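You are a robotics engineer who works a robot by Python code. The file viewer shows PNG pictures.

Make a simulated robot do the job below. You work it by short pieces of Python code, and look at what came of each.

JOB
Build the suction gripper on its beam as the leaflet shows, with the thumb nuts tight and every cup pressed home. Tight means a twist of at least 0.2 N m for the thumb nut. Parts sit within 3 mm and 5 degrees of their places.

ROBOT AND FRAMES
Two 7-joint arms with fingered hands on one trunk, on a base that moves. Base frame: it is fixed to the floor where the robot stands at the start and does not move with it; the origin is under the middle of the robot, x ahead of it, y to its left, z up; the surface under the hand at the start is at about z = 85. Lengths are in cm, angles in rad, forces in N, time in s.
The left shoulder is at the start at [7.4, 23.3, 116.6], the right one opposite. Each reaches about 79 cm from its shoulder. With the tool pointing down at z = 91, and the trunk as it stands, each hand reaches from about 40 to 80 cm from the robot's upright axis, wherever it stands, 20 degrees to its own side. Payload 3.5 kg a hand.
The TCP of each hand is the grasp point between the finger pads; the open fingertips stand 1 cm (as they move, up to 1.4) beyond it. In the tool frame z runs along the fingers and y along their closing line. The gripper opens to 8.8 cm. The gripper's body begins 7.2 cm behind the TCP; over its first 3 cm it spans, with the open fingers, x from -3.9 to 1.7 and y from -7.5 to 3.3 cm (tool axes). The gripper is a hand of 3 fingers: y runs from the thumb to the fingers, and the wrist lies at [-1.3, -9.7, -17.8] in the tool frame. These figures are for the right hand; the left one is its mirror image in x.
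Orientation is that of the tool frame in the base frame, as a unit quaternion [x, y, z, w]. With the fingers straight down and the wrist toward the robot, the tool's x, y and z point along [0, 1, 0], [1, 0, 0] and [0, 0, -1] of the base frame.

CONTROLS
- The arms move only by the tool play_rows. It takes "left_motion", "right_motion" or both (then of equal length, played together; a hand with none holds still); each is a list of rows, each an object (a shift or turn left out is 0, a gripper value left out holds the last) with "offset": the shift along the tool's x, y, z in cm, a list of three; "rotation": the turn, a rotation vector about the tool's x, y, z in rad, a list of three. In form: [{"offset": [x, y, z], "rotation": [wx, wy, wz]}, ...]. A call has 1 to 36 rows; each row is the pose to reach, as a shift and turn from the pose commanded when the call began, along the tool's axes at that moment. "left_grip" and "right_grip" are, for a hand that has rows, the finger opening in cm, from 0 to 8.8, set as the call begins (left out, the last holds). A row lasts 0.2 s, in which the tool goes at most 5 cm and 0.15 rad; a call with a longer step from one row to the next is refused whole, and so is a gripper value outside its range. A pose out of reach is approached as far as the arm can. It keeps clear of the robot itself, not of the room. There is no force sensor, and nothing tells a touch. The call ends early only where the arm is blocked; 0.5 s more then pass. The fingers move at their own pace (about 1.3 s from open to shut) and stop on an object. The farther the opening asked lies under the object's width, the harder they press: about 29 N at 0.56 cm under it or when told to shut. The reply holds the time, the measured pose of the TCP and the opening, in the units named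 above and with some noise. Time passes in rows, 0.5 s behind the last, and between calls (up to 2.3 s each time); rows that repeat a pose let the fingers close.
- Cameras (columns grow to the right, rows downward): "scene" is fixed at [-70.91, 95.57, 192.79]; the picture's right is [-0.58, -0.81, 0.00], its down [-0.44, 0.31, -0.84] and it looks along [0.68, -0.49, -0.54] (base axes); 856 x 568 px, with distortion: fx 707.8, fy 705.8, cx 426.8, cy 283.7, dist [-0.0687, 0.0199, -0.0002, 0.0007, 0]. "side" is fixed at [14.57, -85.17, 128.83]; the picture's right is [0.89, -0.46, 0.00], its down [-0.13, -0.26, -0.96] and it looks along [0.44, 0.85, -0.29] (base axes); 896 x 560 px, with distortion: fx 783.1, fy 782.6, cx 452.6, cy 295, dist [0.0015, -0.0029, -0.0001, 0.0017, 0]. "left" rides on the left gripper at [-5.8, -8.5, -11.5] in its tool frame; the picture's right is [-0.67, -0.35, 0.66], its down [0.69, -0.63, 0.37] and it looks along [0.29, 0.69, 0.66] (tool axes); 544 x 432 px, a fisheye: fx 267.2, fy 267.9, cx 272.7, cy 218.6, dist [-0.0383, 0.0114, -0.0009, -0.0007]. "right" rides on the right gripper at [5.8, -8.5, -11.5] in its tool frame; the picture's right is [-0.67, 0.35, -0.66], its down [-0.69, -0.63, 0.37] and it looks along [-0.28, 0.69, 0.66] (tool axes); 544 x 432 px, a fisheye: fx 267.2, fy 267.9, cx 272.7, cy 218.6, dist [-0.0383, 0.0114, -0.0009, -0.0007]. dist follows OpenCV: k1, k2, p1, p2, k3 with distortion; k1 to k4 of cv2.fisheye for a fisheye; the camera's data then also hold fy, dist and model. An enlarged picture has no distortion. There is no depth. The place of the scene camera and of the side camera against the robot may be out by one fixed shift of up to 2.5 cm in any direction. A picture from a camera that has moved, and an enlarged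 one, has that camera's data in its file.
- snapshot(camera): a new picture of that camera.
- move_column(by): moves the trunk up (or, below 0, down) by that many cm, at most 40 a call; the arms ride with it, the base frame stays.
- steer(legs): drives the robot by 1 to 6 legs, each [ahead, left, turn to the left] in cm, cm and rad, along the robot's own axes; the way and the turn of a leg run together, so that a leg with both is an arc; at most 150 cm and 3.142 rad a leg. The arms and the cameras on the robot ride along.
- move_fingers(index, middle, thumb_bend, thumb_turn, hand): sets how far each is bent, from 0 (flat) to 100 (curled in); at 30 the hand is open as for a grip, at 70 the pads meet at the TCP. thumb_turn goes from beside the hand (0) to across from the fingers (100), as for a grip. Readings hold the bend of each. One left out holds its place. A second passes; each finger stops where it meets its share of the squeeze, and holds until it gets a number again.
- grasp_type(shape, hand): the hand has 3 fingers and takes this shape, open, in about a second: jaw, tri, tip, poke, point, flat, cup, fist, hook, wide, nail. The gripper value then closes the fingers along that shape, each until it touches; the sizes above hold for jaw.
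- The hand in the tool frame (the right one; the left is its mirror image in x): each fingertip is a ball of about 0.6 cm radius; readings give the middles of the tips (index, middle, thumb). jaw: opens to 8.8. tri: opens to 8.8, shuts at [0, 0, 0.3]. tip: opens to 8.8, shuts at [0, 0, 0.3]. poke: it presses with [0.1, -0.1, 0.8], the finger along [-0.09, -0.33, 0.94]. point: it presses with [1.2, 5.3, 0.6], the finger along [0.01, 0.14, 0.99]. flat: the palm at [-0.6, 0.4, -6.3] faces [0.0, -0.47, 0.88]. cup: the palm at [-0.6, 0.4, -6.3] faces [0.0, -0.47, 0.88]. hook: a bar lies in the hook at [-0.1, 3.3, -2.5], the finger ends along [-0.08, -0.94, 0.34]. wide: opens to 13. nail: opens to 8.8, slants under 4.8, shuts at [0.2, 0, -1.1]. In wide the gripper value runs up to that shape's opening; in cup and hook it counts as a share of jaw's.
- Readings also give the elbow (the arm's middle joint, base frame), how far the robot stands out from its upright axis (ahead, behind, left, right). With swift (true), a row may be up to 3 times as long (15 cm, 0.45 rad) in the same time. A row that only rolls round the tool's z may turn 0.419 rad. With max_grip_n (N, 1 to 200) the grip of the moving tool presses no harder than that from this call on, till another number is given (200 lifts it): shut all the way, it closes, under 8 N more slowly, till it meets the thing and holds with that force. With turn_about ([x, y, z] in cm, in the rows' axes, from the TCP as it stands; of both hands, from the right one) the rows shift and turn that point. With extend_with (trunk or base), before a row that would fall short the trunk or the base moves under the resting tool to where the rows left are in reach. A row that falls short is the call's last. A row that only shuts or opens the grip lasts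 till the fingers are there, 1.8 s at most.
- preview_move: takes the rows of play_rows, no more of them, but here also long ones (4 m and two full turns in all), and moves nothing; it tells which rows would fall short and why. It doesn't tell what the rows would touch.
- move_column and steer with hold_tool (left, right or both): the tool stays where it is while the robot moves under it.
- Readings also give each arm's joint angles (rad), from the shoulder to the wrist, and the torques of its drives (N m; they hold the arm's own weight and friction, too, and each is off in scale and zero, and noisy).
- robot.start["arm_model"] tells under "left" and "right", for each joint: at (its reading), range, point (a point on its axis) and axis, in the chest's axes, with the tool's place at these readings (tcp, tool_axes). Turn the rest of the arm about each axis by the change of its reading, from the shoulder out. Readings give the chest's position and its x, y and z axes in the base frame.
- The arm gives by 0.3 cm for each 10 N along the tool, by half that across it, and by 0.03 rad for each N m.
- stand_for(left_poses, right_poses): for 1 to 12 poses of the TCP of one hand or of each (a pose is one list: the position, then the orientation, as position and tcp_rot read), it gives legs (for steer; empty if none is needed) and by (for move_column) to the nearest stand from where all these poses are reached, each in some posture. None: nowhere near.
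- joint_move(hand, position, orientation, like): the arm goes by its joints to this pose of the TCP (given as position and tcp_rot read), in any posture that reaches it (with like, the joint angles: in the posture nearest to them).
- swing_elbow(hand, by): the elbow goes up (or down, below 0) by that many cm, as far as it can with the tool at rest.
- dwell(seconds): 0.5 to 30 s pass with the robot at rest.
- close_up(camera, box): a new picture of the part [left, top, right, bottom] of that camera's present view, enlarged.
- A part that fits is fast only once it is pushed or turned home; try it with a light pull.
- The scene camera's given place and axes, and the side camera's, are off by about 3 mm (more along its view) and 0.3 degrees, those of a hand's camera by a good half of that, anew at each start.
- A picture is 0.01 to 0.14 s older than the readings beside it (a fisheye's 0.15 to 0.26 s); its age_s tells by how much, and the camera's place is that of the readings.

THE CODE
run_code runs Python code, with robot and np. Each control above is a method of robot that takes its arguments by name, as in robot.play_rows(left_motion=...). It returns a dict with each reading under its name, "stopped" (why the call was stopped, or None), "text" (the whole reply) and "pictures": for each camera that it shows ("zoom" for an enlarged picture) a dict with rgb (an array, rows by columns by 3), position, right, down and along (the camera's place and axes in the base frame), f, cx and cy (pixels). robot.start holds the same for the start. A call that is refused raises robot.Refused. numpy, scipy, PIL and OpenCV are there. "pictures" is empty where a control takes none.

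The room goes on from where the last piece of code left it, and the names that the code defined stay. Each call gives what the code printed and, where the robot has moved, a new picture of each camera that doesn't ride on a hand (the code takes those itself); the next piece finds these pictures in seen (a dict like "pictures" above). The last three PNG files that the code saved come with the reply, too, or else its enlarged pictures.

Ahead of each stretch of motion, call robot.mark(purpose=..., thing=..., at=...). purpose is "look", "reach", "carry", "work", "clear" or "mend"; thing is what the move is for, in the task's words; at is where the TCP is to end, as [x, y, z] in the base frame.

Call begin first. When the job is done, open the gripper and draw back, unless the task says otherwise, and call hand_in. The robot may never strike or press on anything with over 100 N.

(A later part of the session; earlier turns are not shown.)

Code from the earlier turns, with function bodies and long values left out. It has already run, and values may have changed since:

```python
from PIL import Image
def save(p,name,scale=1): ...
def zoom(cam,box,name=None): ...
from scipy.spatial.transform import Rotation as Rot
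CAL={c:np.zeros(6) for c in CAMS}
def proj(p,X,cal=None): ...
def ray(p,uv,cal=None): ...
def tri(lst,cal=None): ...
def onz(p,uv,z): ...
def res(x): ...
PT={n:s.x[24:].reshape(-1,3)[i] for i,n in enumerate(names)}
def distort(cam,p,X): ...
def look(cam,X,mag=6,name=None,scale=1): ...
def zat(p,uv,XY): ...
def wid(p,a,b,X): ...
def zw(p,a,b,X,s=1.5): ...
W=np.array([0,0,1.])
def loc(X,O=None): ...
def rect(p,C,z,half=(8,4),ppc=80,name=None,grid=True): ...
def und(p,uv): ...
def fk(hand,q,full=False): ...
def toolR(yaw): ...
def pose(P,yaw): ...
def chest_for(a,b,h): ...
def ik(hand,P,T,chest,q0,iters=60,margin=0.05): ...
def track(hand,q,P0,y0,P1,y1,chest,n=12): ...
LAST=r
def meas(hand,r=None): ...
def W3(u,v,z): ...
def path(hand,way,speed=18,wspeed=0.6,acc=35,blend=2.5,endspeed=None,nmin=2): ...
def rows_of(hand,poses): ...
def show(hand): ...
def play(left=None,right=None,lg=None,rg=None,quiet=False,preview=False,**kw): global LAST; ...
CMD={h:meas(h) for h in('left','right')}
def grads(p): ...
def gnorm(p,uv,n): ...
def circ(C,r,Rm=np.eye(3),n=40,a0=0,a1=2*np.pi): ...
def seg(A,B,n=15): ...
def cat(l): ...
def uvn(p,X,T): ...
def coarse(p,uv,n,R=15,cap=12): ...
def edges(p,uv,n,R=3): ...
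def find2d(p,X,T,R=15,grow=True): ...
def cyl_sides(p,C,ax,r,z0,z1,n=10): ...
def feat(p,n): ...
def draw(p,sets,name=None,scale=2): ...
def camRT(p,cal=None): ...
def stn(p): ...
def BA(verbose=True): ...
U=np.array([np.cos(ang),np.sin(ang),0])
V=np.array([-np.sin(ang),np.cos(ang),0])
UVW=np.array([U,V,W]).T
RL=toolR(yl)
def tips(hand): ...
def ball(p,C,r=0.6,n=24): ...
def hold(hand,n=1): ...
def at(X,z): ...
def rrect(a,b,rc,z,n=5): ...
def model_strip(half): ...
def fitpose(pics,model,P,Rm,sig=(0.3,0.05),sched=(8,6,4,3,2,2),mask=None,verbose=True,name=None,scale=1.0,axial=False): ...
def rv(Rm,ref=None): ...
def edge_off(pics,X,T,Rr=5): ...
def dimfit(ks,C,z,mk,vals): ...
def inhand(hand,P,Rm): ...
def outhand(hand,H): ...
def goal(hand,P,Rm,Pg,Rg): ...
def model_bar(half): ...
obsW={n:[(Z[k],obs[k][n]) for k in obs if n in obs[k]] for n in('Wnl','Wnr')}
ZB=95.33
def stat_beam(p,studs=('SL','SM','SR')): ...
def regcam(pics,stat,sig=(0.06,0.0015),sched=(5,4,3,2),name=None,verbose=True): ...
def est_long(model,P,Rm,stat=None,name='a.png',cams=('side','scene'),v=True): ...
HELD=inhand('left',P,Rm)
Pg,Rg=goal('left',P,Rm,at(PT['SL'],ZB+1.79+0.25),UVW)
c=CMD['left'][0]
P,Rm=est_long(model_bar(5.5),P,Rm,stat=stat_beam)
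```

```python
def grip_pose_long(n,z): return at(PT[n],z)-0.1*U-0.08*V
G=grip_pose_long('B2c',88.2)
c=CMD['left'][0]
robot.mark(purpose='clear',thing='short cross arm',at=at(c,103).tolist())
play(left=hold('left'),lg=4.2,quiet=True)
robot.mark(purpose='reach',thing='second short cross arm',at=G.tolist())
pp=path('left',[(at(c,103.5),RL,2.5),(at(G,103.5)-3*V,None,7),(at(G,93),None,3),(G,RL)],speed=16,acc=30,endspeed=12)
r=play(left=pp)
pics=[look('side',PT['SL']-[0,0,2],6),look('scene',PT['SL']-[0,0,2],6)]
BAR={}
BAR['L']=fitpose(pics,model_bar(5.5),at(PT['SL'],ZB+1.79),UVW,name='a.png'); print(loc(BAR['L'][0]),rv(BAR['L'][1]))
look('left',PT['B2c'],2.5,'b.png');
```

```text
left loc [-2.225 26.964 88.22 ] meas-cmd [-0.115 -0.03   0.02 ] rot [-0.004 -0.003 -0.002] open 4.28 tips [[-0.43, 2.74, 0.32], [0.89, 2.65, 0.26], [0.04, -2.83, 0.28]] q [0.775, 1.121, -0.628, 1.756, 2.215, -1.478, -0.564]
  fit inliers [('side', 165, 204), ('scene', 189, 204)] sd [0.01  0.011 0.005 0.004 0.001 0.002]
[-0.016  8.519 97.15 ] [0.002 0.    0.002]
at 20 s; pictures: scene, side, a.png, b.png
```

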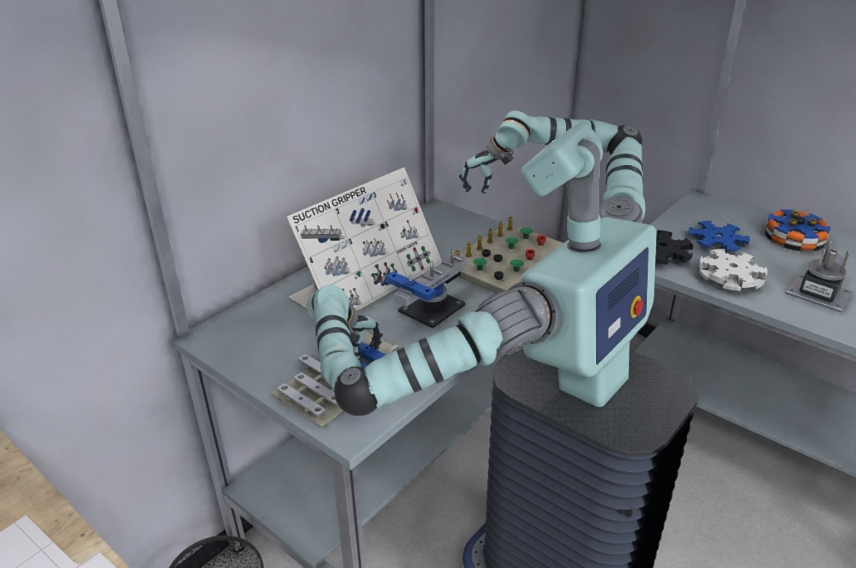

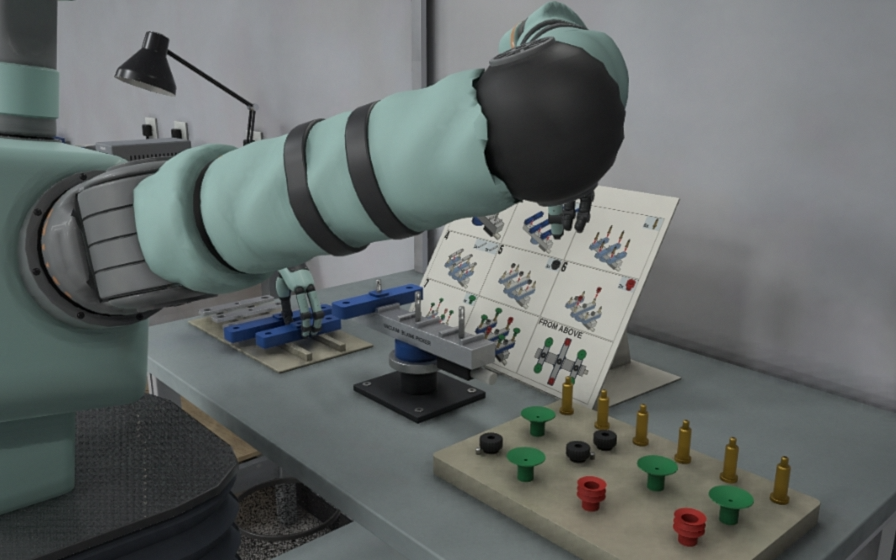

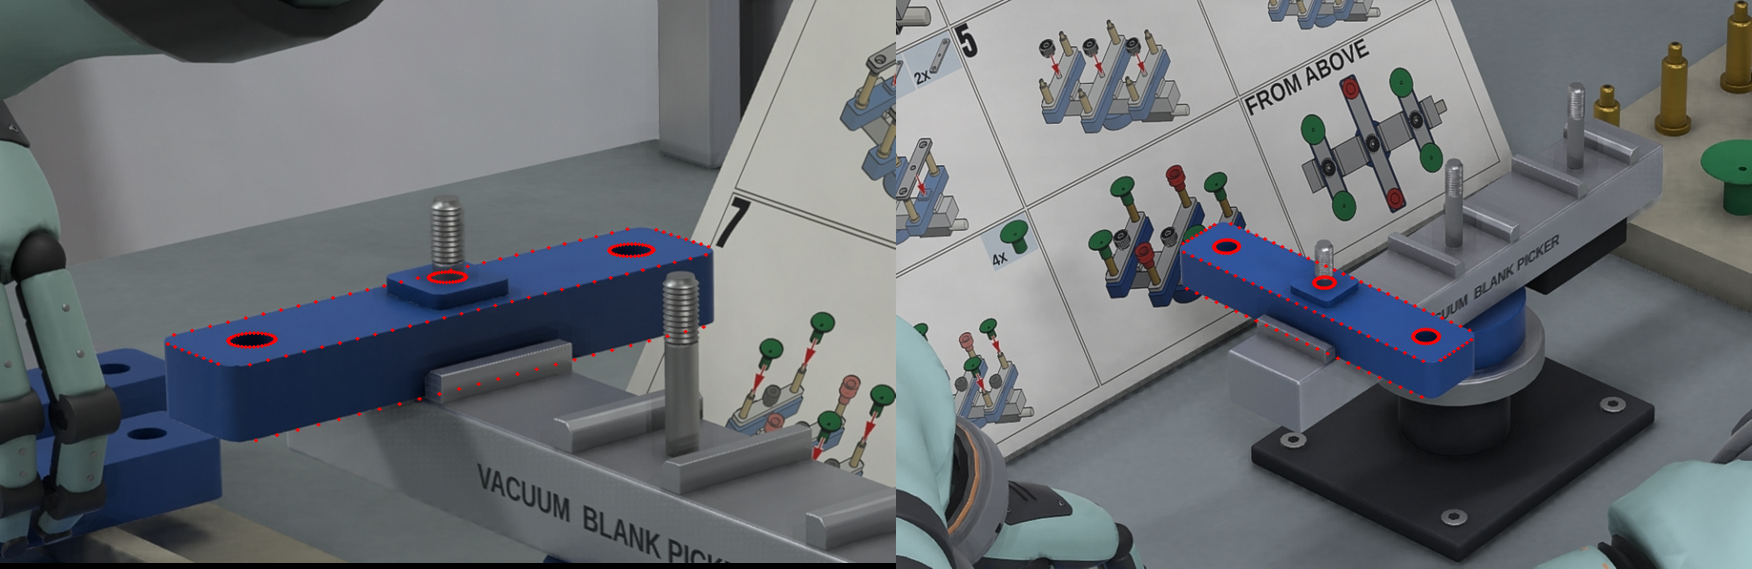

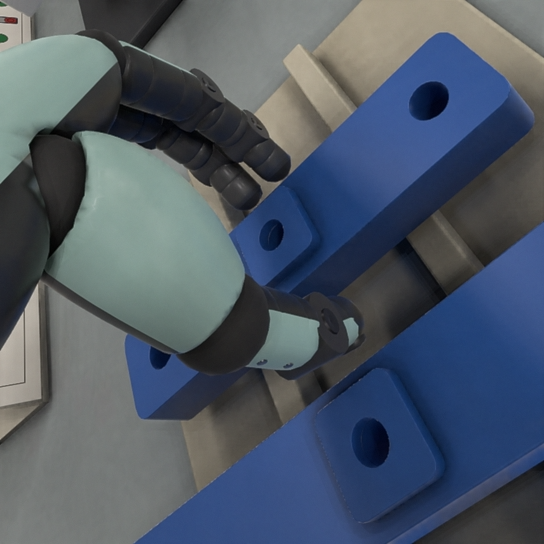

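```python
def pick_carry_long(n,ztop,model,thing,dest,zhover,lift=2.5,force=20,bias=np.zeros(3)):
    global HELD
    robot.mark(purpose='reach',thing=thing,at=CMD['left'][0].tolist())
    play(left=hold('left'),lg=0,max_grip_n=force)
    P,Rm=est_long(model,at(PT[n],ztop),UVW,name=None,cams=('side',),v=False)
    print('gripped',loc(P),rv(Rm))
    assert np.linalg.norm(P-at(PT[n],ztop))<0.6 and 1.0<LAST['left_opening']<3.3
    HELD=inhand('left',P,Rm)
    Pg,Rg=goal('left',P,Rm,at(dest,zhover)+bias,UVW); c=CMD['left'][0]
    pp=path('left',[(at(c,Pg[2]+lift),None,7),(Pg+[0,0,lift],None,2.5),(Pg,Rg)],speed=15,acc=25,endspeed=15)
    robot.mark(purpose='carry',thing=thing,at=Pg.tolist())
    play(left=pp)
    return outhand('left',HELD)
P,Rm=pick_carry_long('B2c',88.36,model_bar(5.5),'second short cross arm',PT['SR'],99.46+1.79+0.6,lift=3,bias=0.12*U)
print(loc(P),rv(Rm))
P,Rm=est_long(model_bar(5.5),P,Rm,stat=stat_beam)
```

```text
left loc [-2.218 26.993 88.23 ] meas-cmd [-0.107 -0.001  0.03 ] rot [-0.004 -0.003 -0.002] open 2.58 tips [[-0.5, 1.78, 0.34], [0.9, 1.88, 0.28], [-0.07, -1.86, 0.2]] q [0.775, 1.121, -0.628, 1.758, 2.215, -1.478, -0.564]
gripped [-2.031 27.094 88.367] [ 0.009 -0.    -0.003]
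left loc [ -0.252  -8.685 101.7  ] meas-cmd [-0.293 -0.084  0.016] rot [ 0.    -0.007 -0.004] open 2.19 tips [[-0.54, 1.75, 0.42], [0.98, 1.81, 0.32], [-0.07, -1.86, 0.2]] q [1.552, 0.372, -0.955, 1.388, 1.974, -1.435, 0.093]
[ -0.065  -8.583 101.837] [ 0.005 -0.004 -0.002]
  fit inliers [('side', 79, 204), ('scene', 47, 204), ('left', 170, 204), ('left', 115, 204)] sd [0.006 0.006 0.005 0.004 0.001 0.002]
 fixed only [  0.004  -8.549 101.782] [ 0.001 -0.014 -0.01 ]
 hand only  [  0.049  -8.65  101.802] [ 0.001 -0.016 -0.01 ]
 all        [  0.047  -8.638 101.813] [ 0.001 -0.014 -0.01 ]
at 27 s; pictures: scene, side, a.png
```

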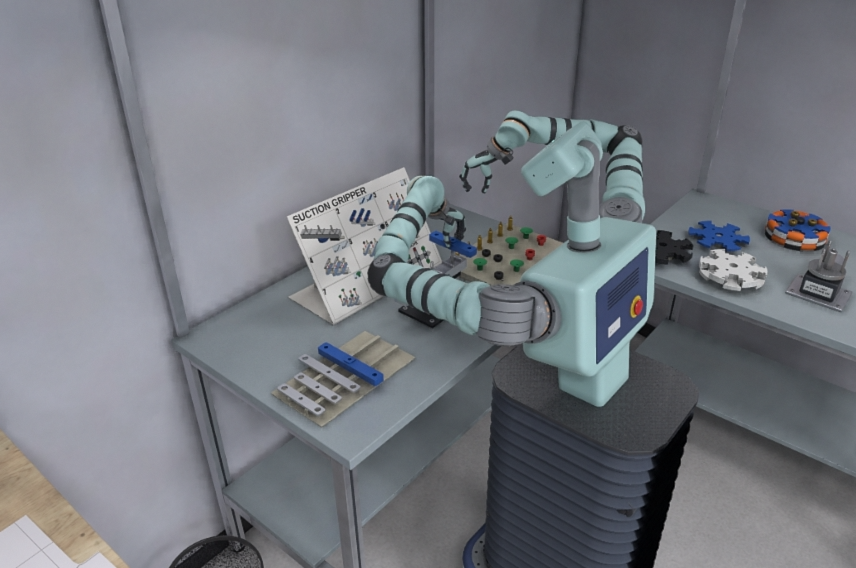

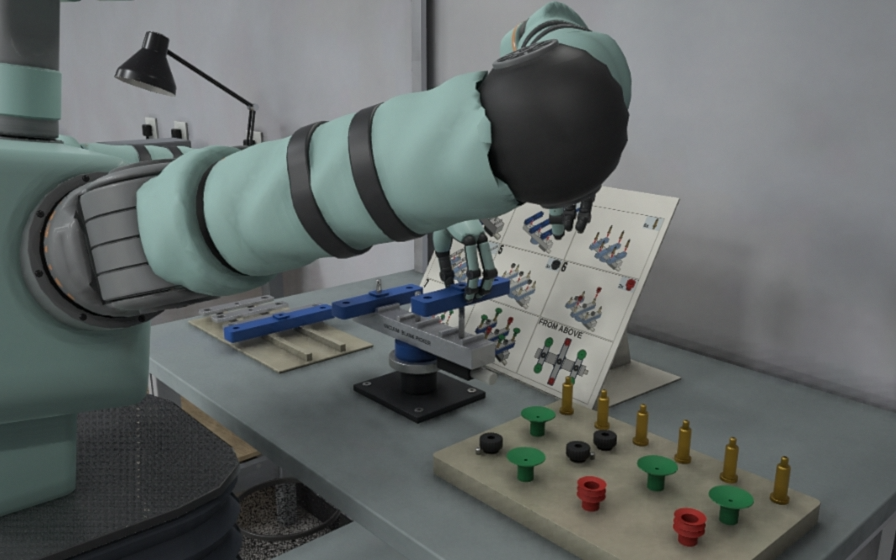

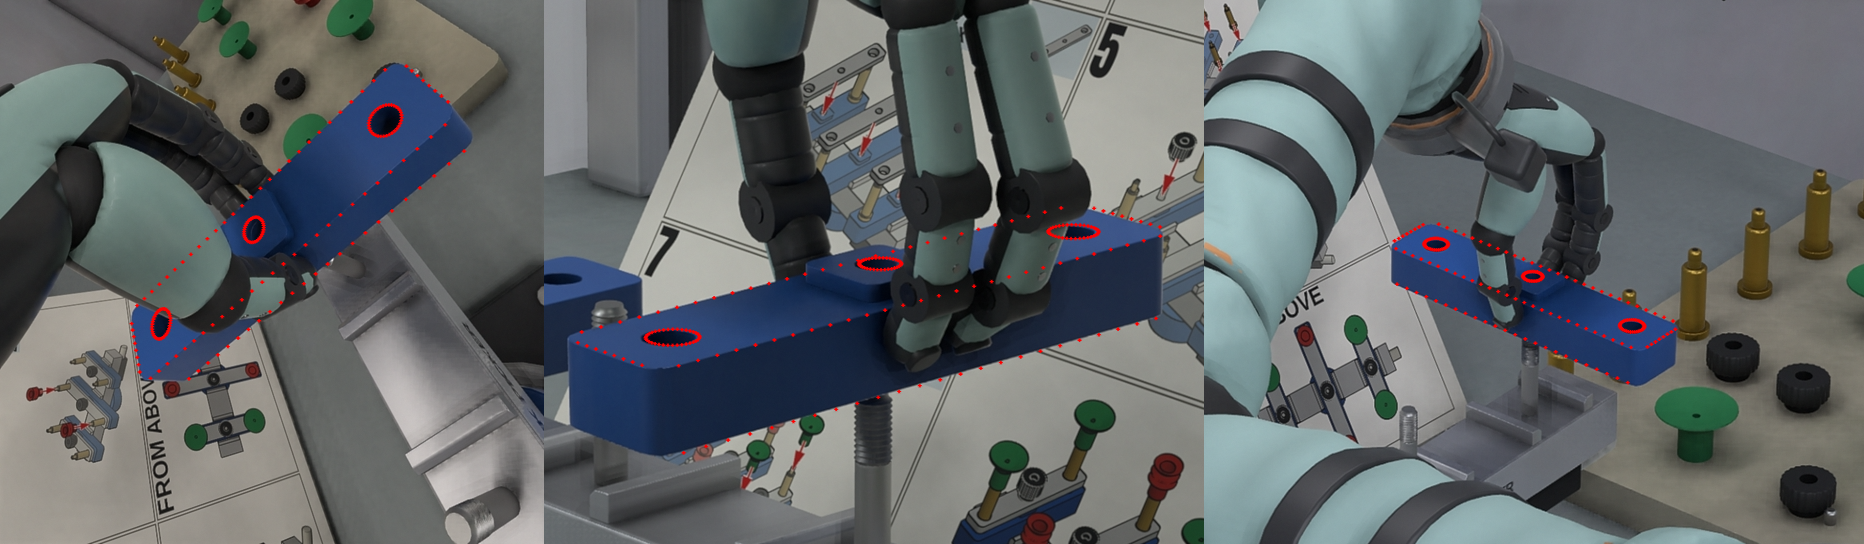

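```python
def est_fixed(model,P,Rm,cams=('side','scene'),name='a.png',mask=None,extra=[],sched=(10,8,6,4,3,2,2),w=440):
    fx=[look(c,P,6) for c in cams]+extra
    P1,R1=fitpose(fx,model,P,Rm,mask=mask,sched=sched); print(' fixed',loc(P1),rv(R1))
    ims=[]
    for p in fx:
        im=draw(p,[(proj(p,model(R1.T@(camRT(p)[1]-P1))[0]@R1.T+P1),(255,0,0))],None,1.0)[:544]; c=im.shape[1]//2; ww=min(c,w if len(fx)<3 else 320); ims.append(im[:,c-ww:c+ww])
    if name: Image.fromarray(np.hstack(ims)).save(name)
    return P1,R1
P1,R1=est_fixed(model_bar(5.5),P,Rm)
s_=robot.snapshot(camera='left'); print(s_['pictures']['left']['position'],s_['text'],s_['taken'])
hp=[look('left',P,2.2),look('left',P-4*U,3.5),look('left',W3(0,-4,97),3)]
regcam(hp,stat_beam,name=None)
P2,R2=fitpose(hp[:2],model_bar(5.5),P,Rm); print(loc(P2),rv(R2))
draw(hp[2],[(proj(hp[2],stat_beam(hp[2])[0]),(255,0,0))],'b.png',1.5);
```

```text
fit inliers [('side', 149, 204), ('scene', 184, 204)] sd [0.011 0.012 0.005 0.005 0.001 0.002]
 fixed [  0.011  -8.55  101.785] [ 0.002 -0.014 -0.011]
[ 50.72   3.72 113.22] taken 
  reg left [-0.006  0.006  0.001] [-0.154 -0.217  0.094] inl 120
  fit inliers [('left', 167, 204), ('left', 113, 204)] sd [0.009 0.013 0.018 0.006 0.004 0.003]
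[  0.049  -8.659 101.787] [ 0.002 -0.017 -0.009]
at 27 s; pictures: a.png, b.png
```

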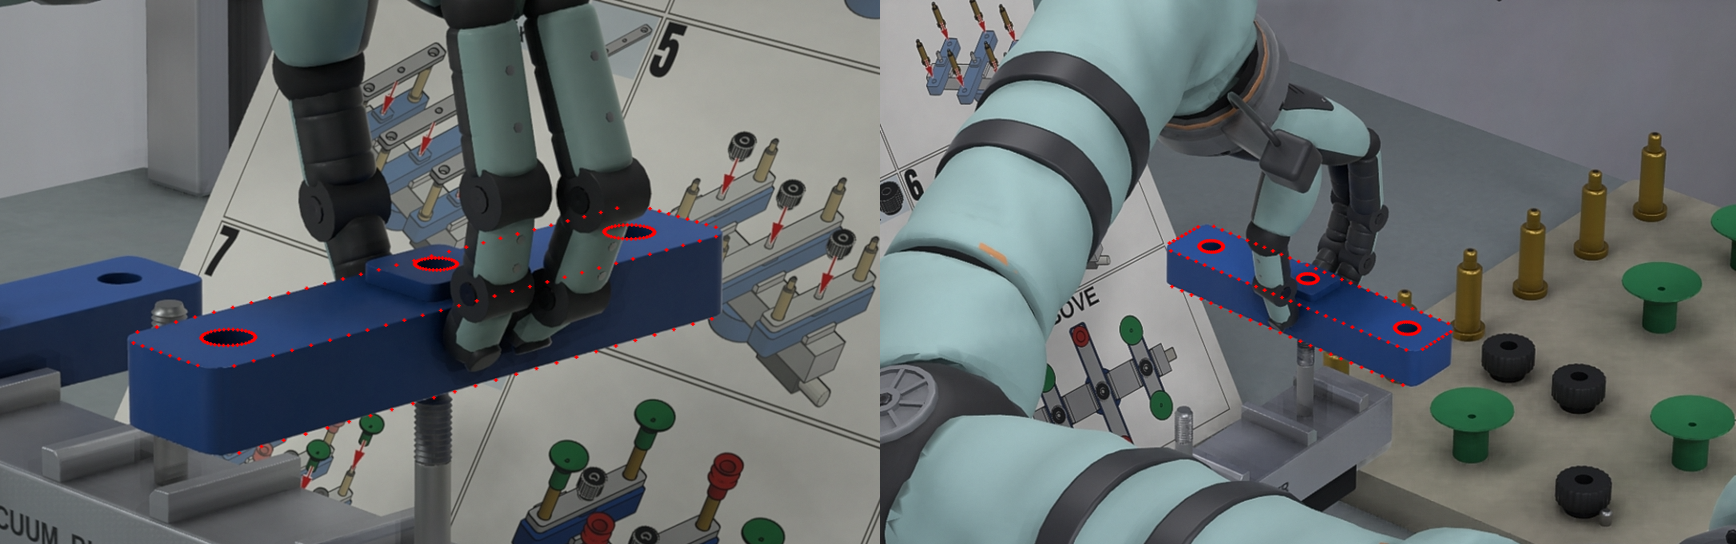

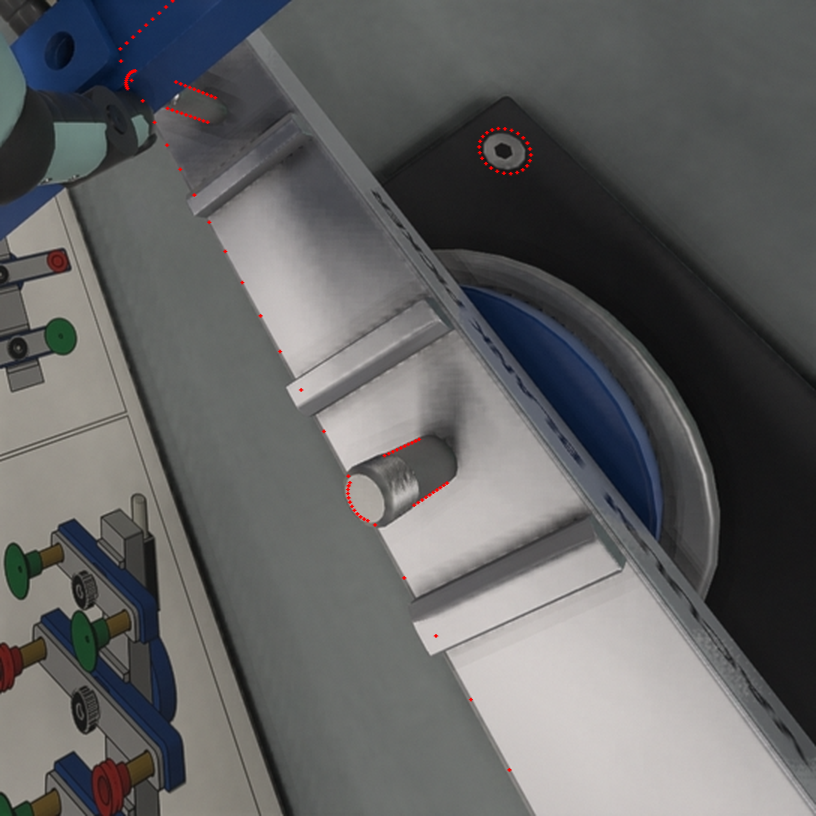

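```python
def stat_beam(p,studs=('SL','SM','SR')):
    l=[]
    for n in studs:
        C=PT[n]; d=C-camRT(p)[1]; a=np.arctan2(d[1],d[0])
        l+=[circ(C+[0,0,.02],0.30,n=12,a0=a-1.2,a1=a+1.2),cyl_sides(p,C,W,0.365,-3.8,-1.7)]
    l+=[seg(W3(1.9,-12,ZB),W3(1.9,12,ZB),30),circ(PT['Wnl'],0.6,n=24),circ(PT['Wnr'],0.6,n=24)]
    l+=[seg(W3(-1.7,s*12.38,ZB),W3(1.7,s*12.38,ZB),12) for s in(-1,1)]
    return cat(l)
def insert(hand,P,Rm,Pg,Rg,thing,first=0.25,speed=3,purpose='carry',**kw):
    Pc,Rc=goal(hand,P,Rm,Pg,Rg); c=CMD[hand][0]
    robot.mark(purpose=purpose,thing=thing,at=Pc.tolist())
    pp=[(at(Pc,c[2]-first*0.5),Rc)]
    save_=CMD[hand]; CMD[hand]=pp[-1]; pp+=path(hand,[(Pc,Rc)],speed=speed,acc=4); CMD[hand]=save_
    return play(**{hand:pp},**kw)
P,Rm=P1+0.02*-V,R1
HELD=inhand('left',P,Rm)
insert('left',P,Rm,at(PT['SR'],97.15+0.25),UVW,'second short cross arm')
P,Rm=est_fixed(model_bar(5.5),*outhand('left',HELD))
```

```text
left loc [-0.139 -8.725 97.26 ] meas-cmd [-0.167 -0.196 -0.038] rot [-0.001 -0.001 -0.007] open 2.21 tips [[-0.45, 1.72, 0.43], [0.76, 1.83, 0.34], [-0.07, -1.86, 0.2]] q [1.468, 0.349, -0.979, 1.377, 1.906, -1.379, 0.045]
  fit inliers [('side', 135, 204), ('scene', 168, 204)] sd [0.011 0.012 0.006 0.005 0.002 0.002]
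 fixed [ 0.043 -8.472 97.337] [-0.008 -0.01  -0.01 ]
at 30 s; pictures: scene, side, a.png
```

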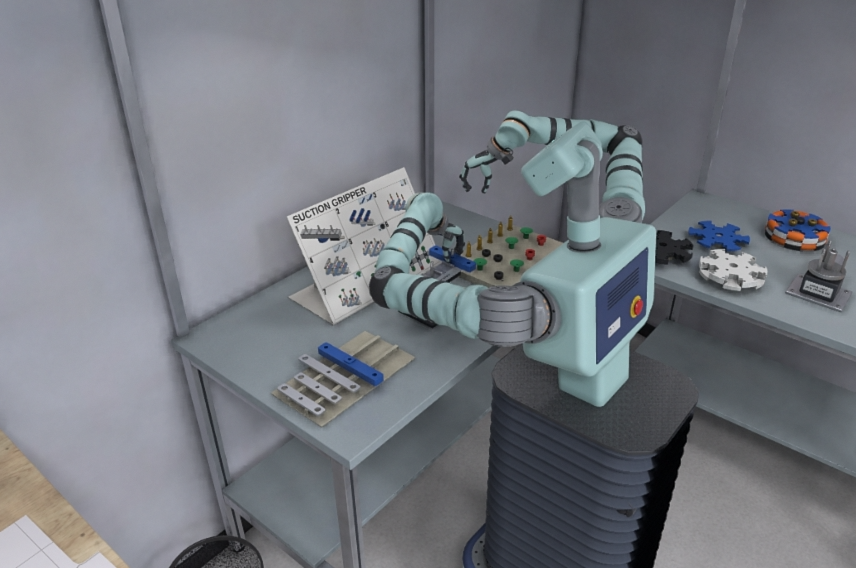

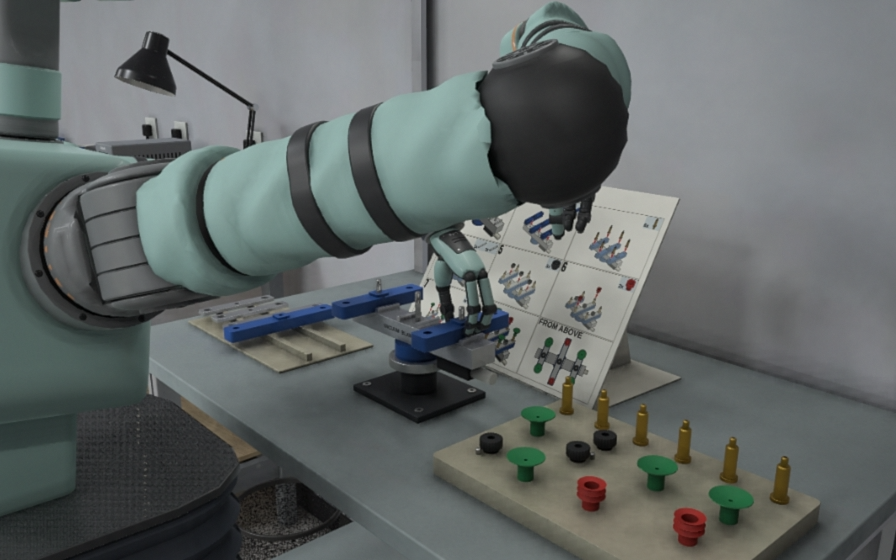

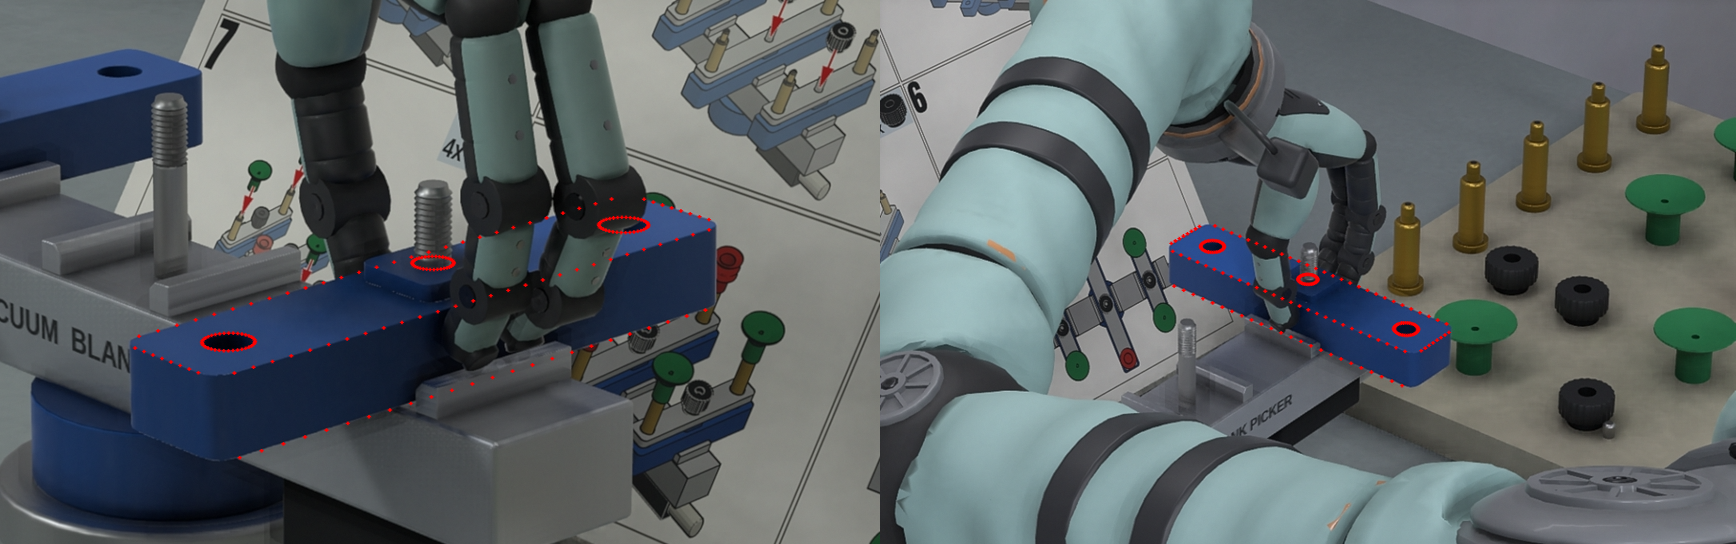

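```python
def release_to(hand,opening,thing,G,Rg,nxt,zc,zpre=5,off=np.zeros(3),lg2=None,speed=16):
    c=CMD[hand][0]; k={'left':'lg','right':'rg'}[hand]
    robot.mark(purpose='clear',thing=thing,at=at(c,zc).tolist())
    play(**{hand:hold(hand),k:opening},quiet=True)
    robot.mark(purpose='reach',thing=nxt,at=G.tolist())
    pp=path(hand,[(at(c,zc),CMD[hand][1],2.5),(at(G,zc)+off,None,7),(G+[0,0,zpre],Rg,3),(G,Rg)],speed=speed,acc=30,endspeed=12)
    return play(**{hand:pp})
G=grip_pose_long('B3c',88.2)+0.08*U
release_to('left',4.2,'second short cross arm',G,RL,'long cross arm',103.5,off=-4*V,speed=18)
BAR['R']=est_fixed(model_bar(5.5),at(PT['SR'],97.15),UVW)
look('left',PT['B3c'],2.2,'b.png');
```

```text
left loc [-2.007 32.523 88.13 ] meas-cmd [ 0.027 -0.068 -0.07 ] rot [-0.003 -0.006  0.002] open 4.2 tips [[-0.51, 2.67, 0.3], [0.99, 2.68, 0.32], [0.04, -2.75, 0.33]] q [0.703, 1.196, -0.555, 1.679, 2.321, -1.539, -0.696]
  fit inliers [('side', 158, 204), ('scene', 185, 204)] sd [0.011 0.011 0.005 0.004 0.001 0.002]
 fixed [ 0.053 -8.451 97.145] [-0.002 -0.    -0.002]
at 36 s; pictures: scene, side, a.png, b.png
```

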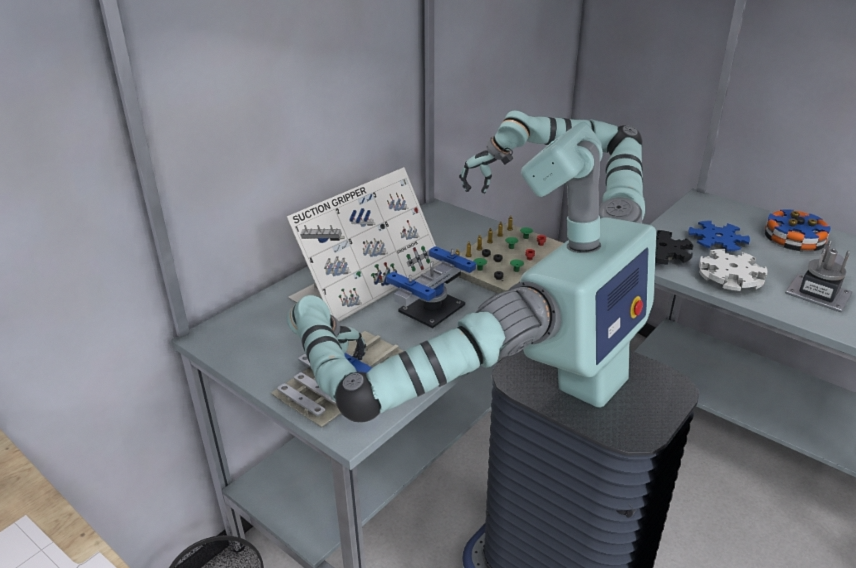

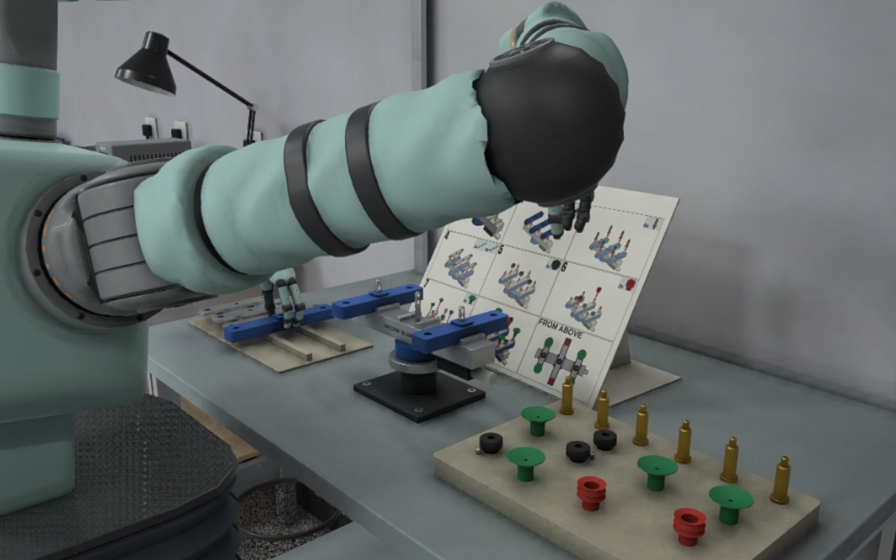

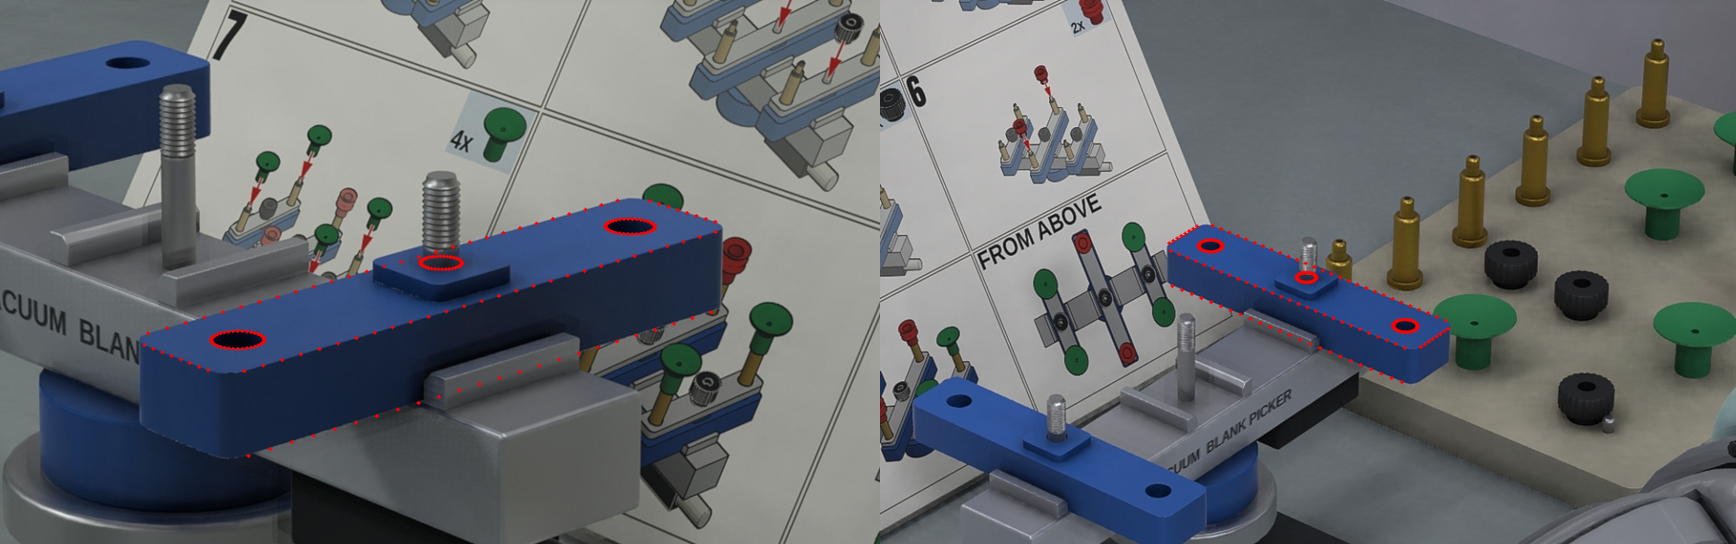

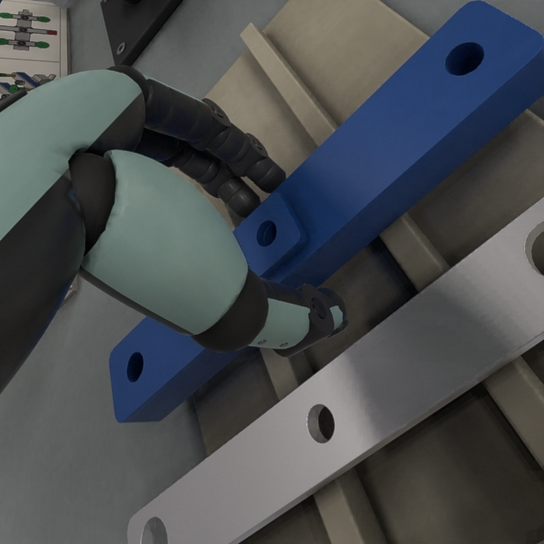

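```python
P,Rm=pick_carry_long('B3c',88.36,model_bar(8),'long cross arm',PT['SM'],99.46+1.79+0.6,lift=3,bias=0.08*U)
print(loc(P),rv(Rm))
P,Rm=est_fixed(model_bar(8),P,Rm)
```

```text
left loc [-2.103 32.631 87.95 ] meas-cmd [-0.069  0.04  -0.25 ] rot [-0.003 -0.006  0.002] open 2.32 tips [[-0.54, 1.77, 0.33], [0.83, 1.82, 0.27], [-0.02, -1.87, 0.32]] q [0.702, 1.196, -0.555, 1.679, 2.321, -1.539, -0.698]
gripped [-1.993 32.621 88.362] [ 0.002 -0.002  0.   ]
left loc [ -0.129   0.075 101.64 ] meas-cmd [-0.168  0.105 -0.048] rot [-0.001 -0.008  0.002] open 2.26 tips [[-0.54, 1.77, 0.33], [0.83, 1.82, 0.27], [-0.02, -1.87, 0.32]] q [1.45, 0.613, -0.913, 1.602, 2.061, -1.478, 0.073]
[ -0.02    0.065 102.052] [ 0.002 -0.002  0.   ]
  fit inliers [('side', 72, 224), ('scene', 140, 224)] sd [0.019 0.015 0.007 0.006 0.002 0.002]
 fixed [  0.023   0.291 101.955] [ 0.004  0.008 -0.011]
at 43 s; pictures: scene, side, a.png
```

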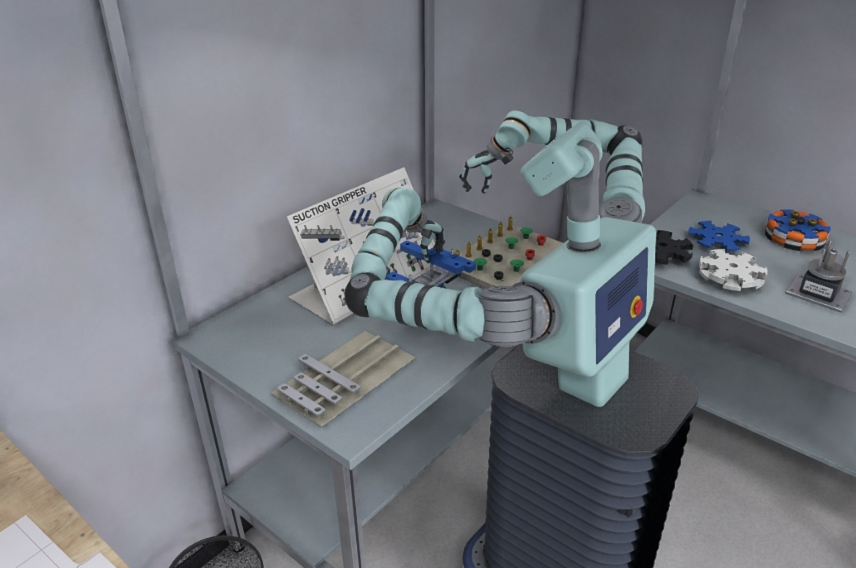

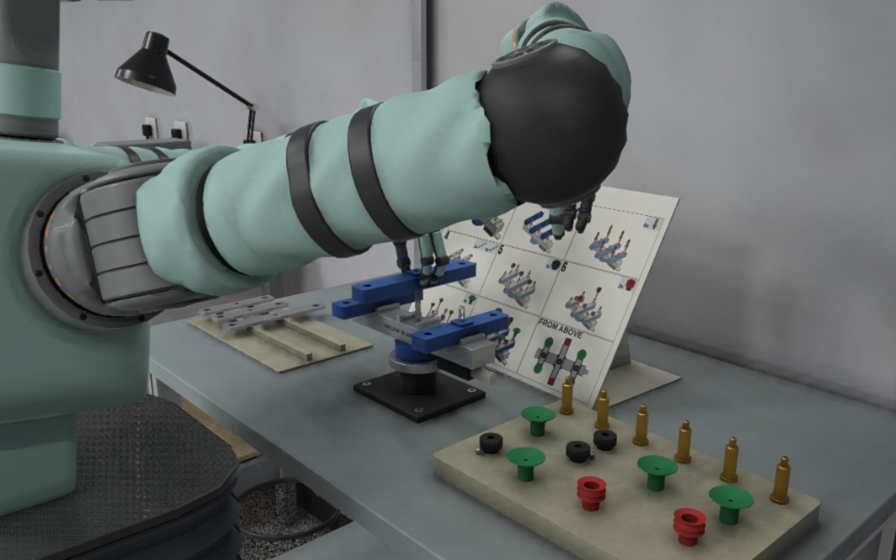

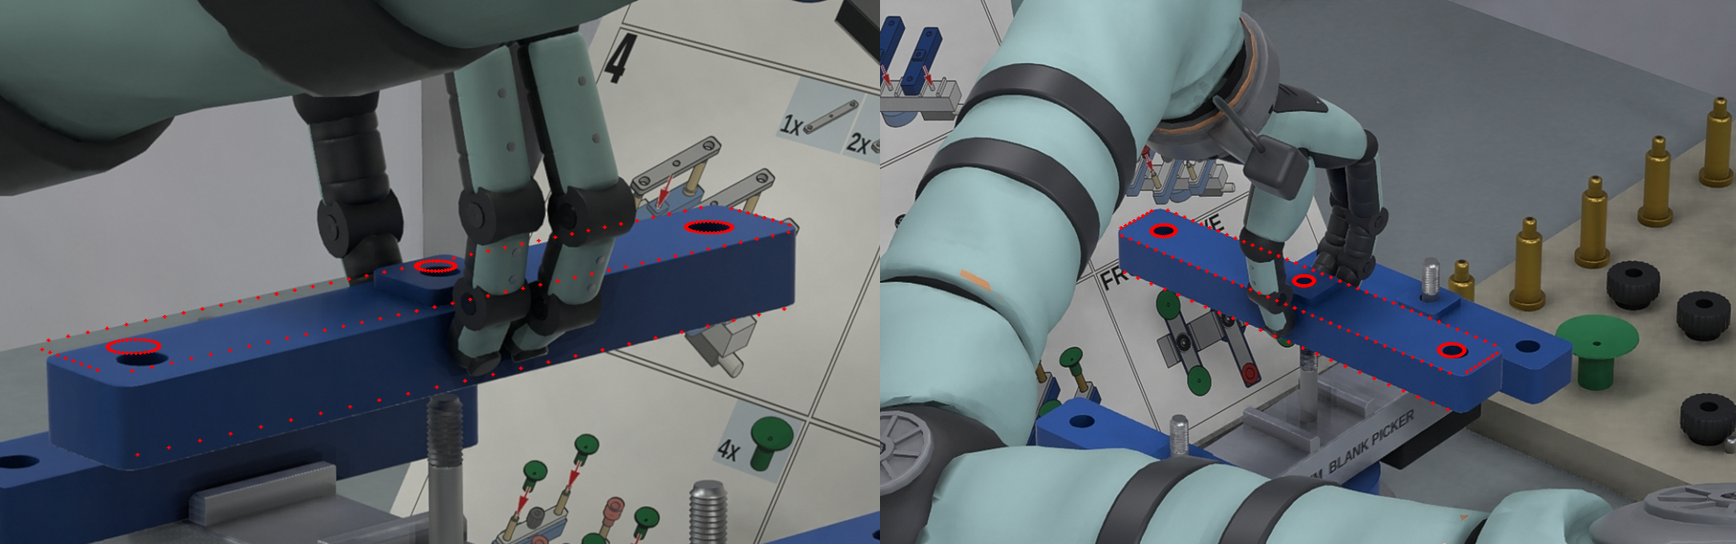

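```python
def score(pics,model,P,Rm,mask=None):
    t=[]
    for p in pics:
        X,T=model(Rm.T@(camRT(p)[1]-P)); uv,n=uvn(p,X@Rm.T+P,T@Rm.T); s,w=edges(p,uv,n,2.5)
        if mask is not None: w=w*mask(p,uv+n*s[:,None],n)
        t.append((w*np.exp(-s*s/1.0)).sum())
    return np.array(t)
def multifit(pics,model,P,Rm,n=14,sp=0.15,sr=0.02,mask=None,**kw):
    rng=np.random.default_rng(0); best=None
    for i in range(n):
        k=0 if i==0 else 1
        P1,R1=fitpose(pics,model,P+k*rng.normal(0,sp,3),Rot.from_rotvec(k*rng.normal(0,sr,3)).as_matrix()@Rm,mask=mask,verbose=False,sched=(12,9,6,4,3),**kw)
        sc=score(pics,model,P1,R1,mask).sum()
        if best is None or sc>best[0]: best=(sc,P1,R1)
    return best[1:]
def est_fixed(model,P,Rm,cams=('side','scene'),name='a.png',mask=None,extra=[],w=440,n=14):
    fx=[look(c,P,6) for c in cams]+extra
    P1,R1=multifit(fx,model,P,Rm,mask=mask,n=n)
    P1,R1=fitpose(fx,model,P1,R1,mask=mask,sched=(3,2,2)); print(' fixed',loc(P1),rv(R1))
    ims=[]
    for p in fx:
        im=draw(p,[(proj(p,model(R1.T@(camRT(p)[1]-P1))[0]@R1.T+P1),(255,0,0))],None,1.0)[:544]; c=im.shape[1]//2; ww=min(c,w if len(fx)<3 else 320); ims.append(im[:,c-ww:c+ww])
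    if name: Image.fromarray(np.hstack(ims)).save(name)
    return P1,R1
P,Rm=est_fixed(model_bar(8),*outhand('left',HELD))
```

```text
fit inliers [('side', 191, 224), ('scene', 201, 224)] sd [0.01  0.011 0.005 0.004 0.001 0.001]
 fixed [  0.031   0.148 101.848] [ 0.008 -0.005  0.007]
at 43 s; pictures: a.png
```

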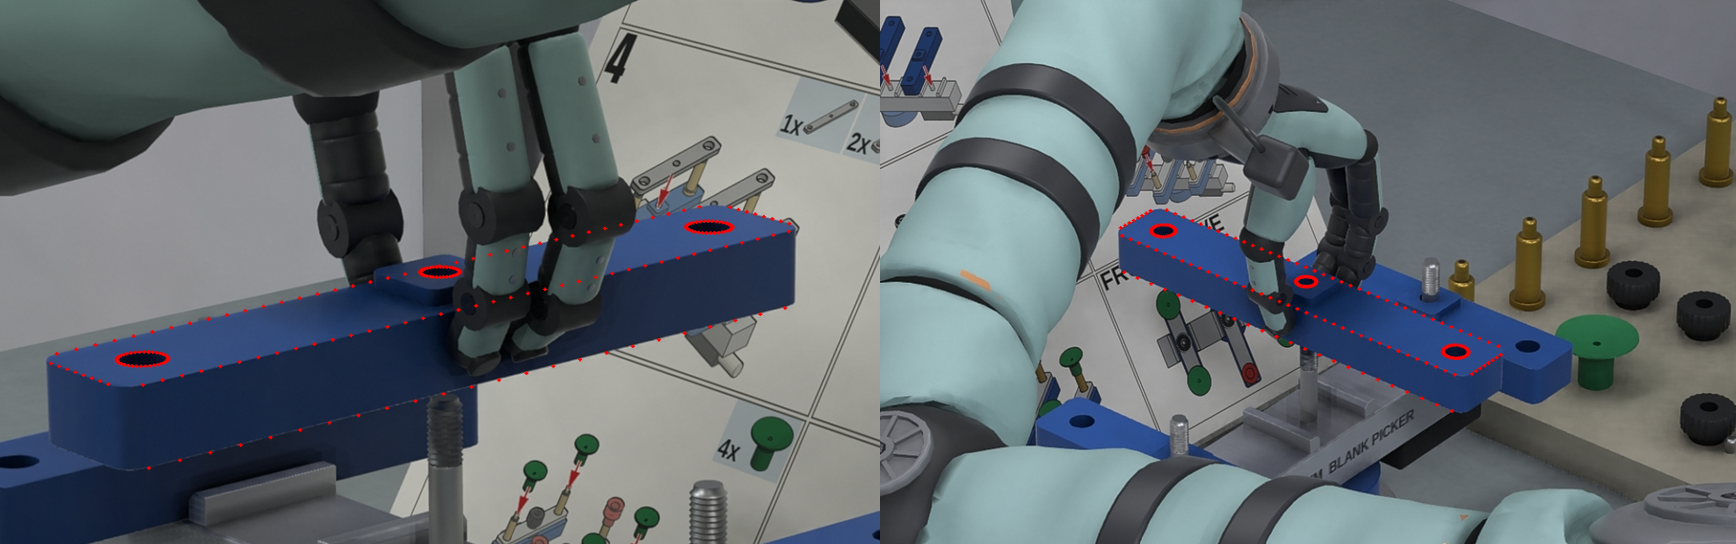

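```python
HELD=inhand('left',P,Rm)
insert('left',P,Rm,at(PT['SM'],97.15+0.28),UVW,'long cross arm')
P,Rm=est_fixed(model_bar(8),*outhand('left',HELD))
```

```text
left loc [-0.15  -0.199 97.44 ] meas-cmd [-0.156 -0.02   0.169] rot [ 0.001 -0.002  0.002] open 2.25 tips [[-0.54, 1.77, 0.33], [0.83, 1.82, 0.27], [-0.02, -1.87, 0.32]] q [1.368, 0.579, -0.932, 1.592, 1.984, -1.428, 0.012]
  fit inliers [('side', 172, 224), ('scene', 193, 224)] sd [0.011 0.011 0.005 0.004 0.001 0.001]
 fixed [ 0.033 -0.047 97.658] [-0.004  0.003  0.002]
at 45 s; pictures: scene, side, a.png
```

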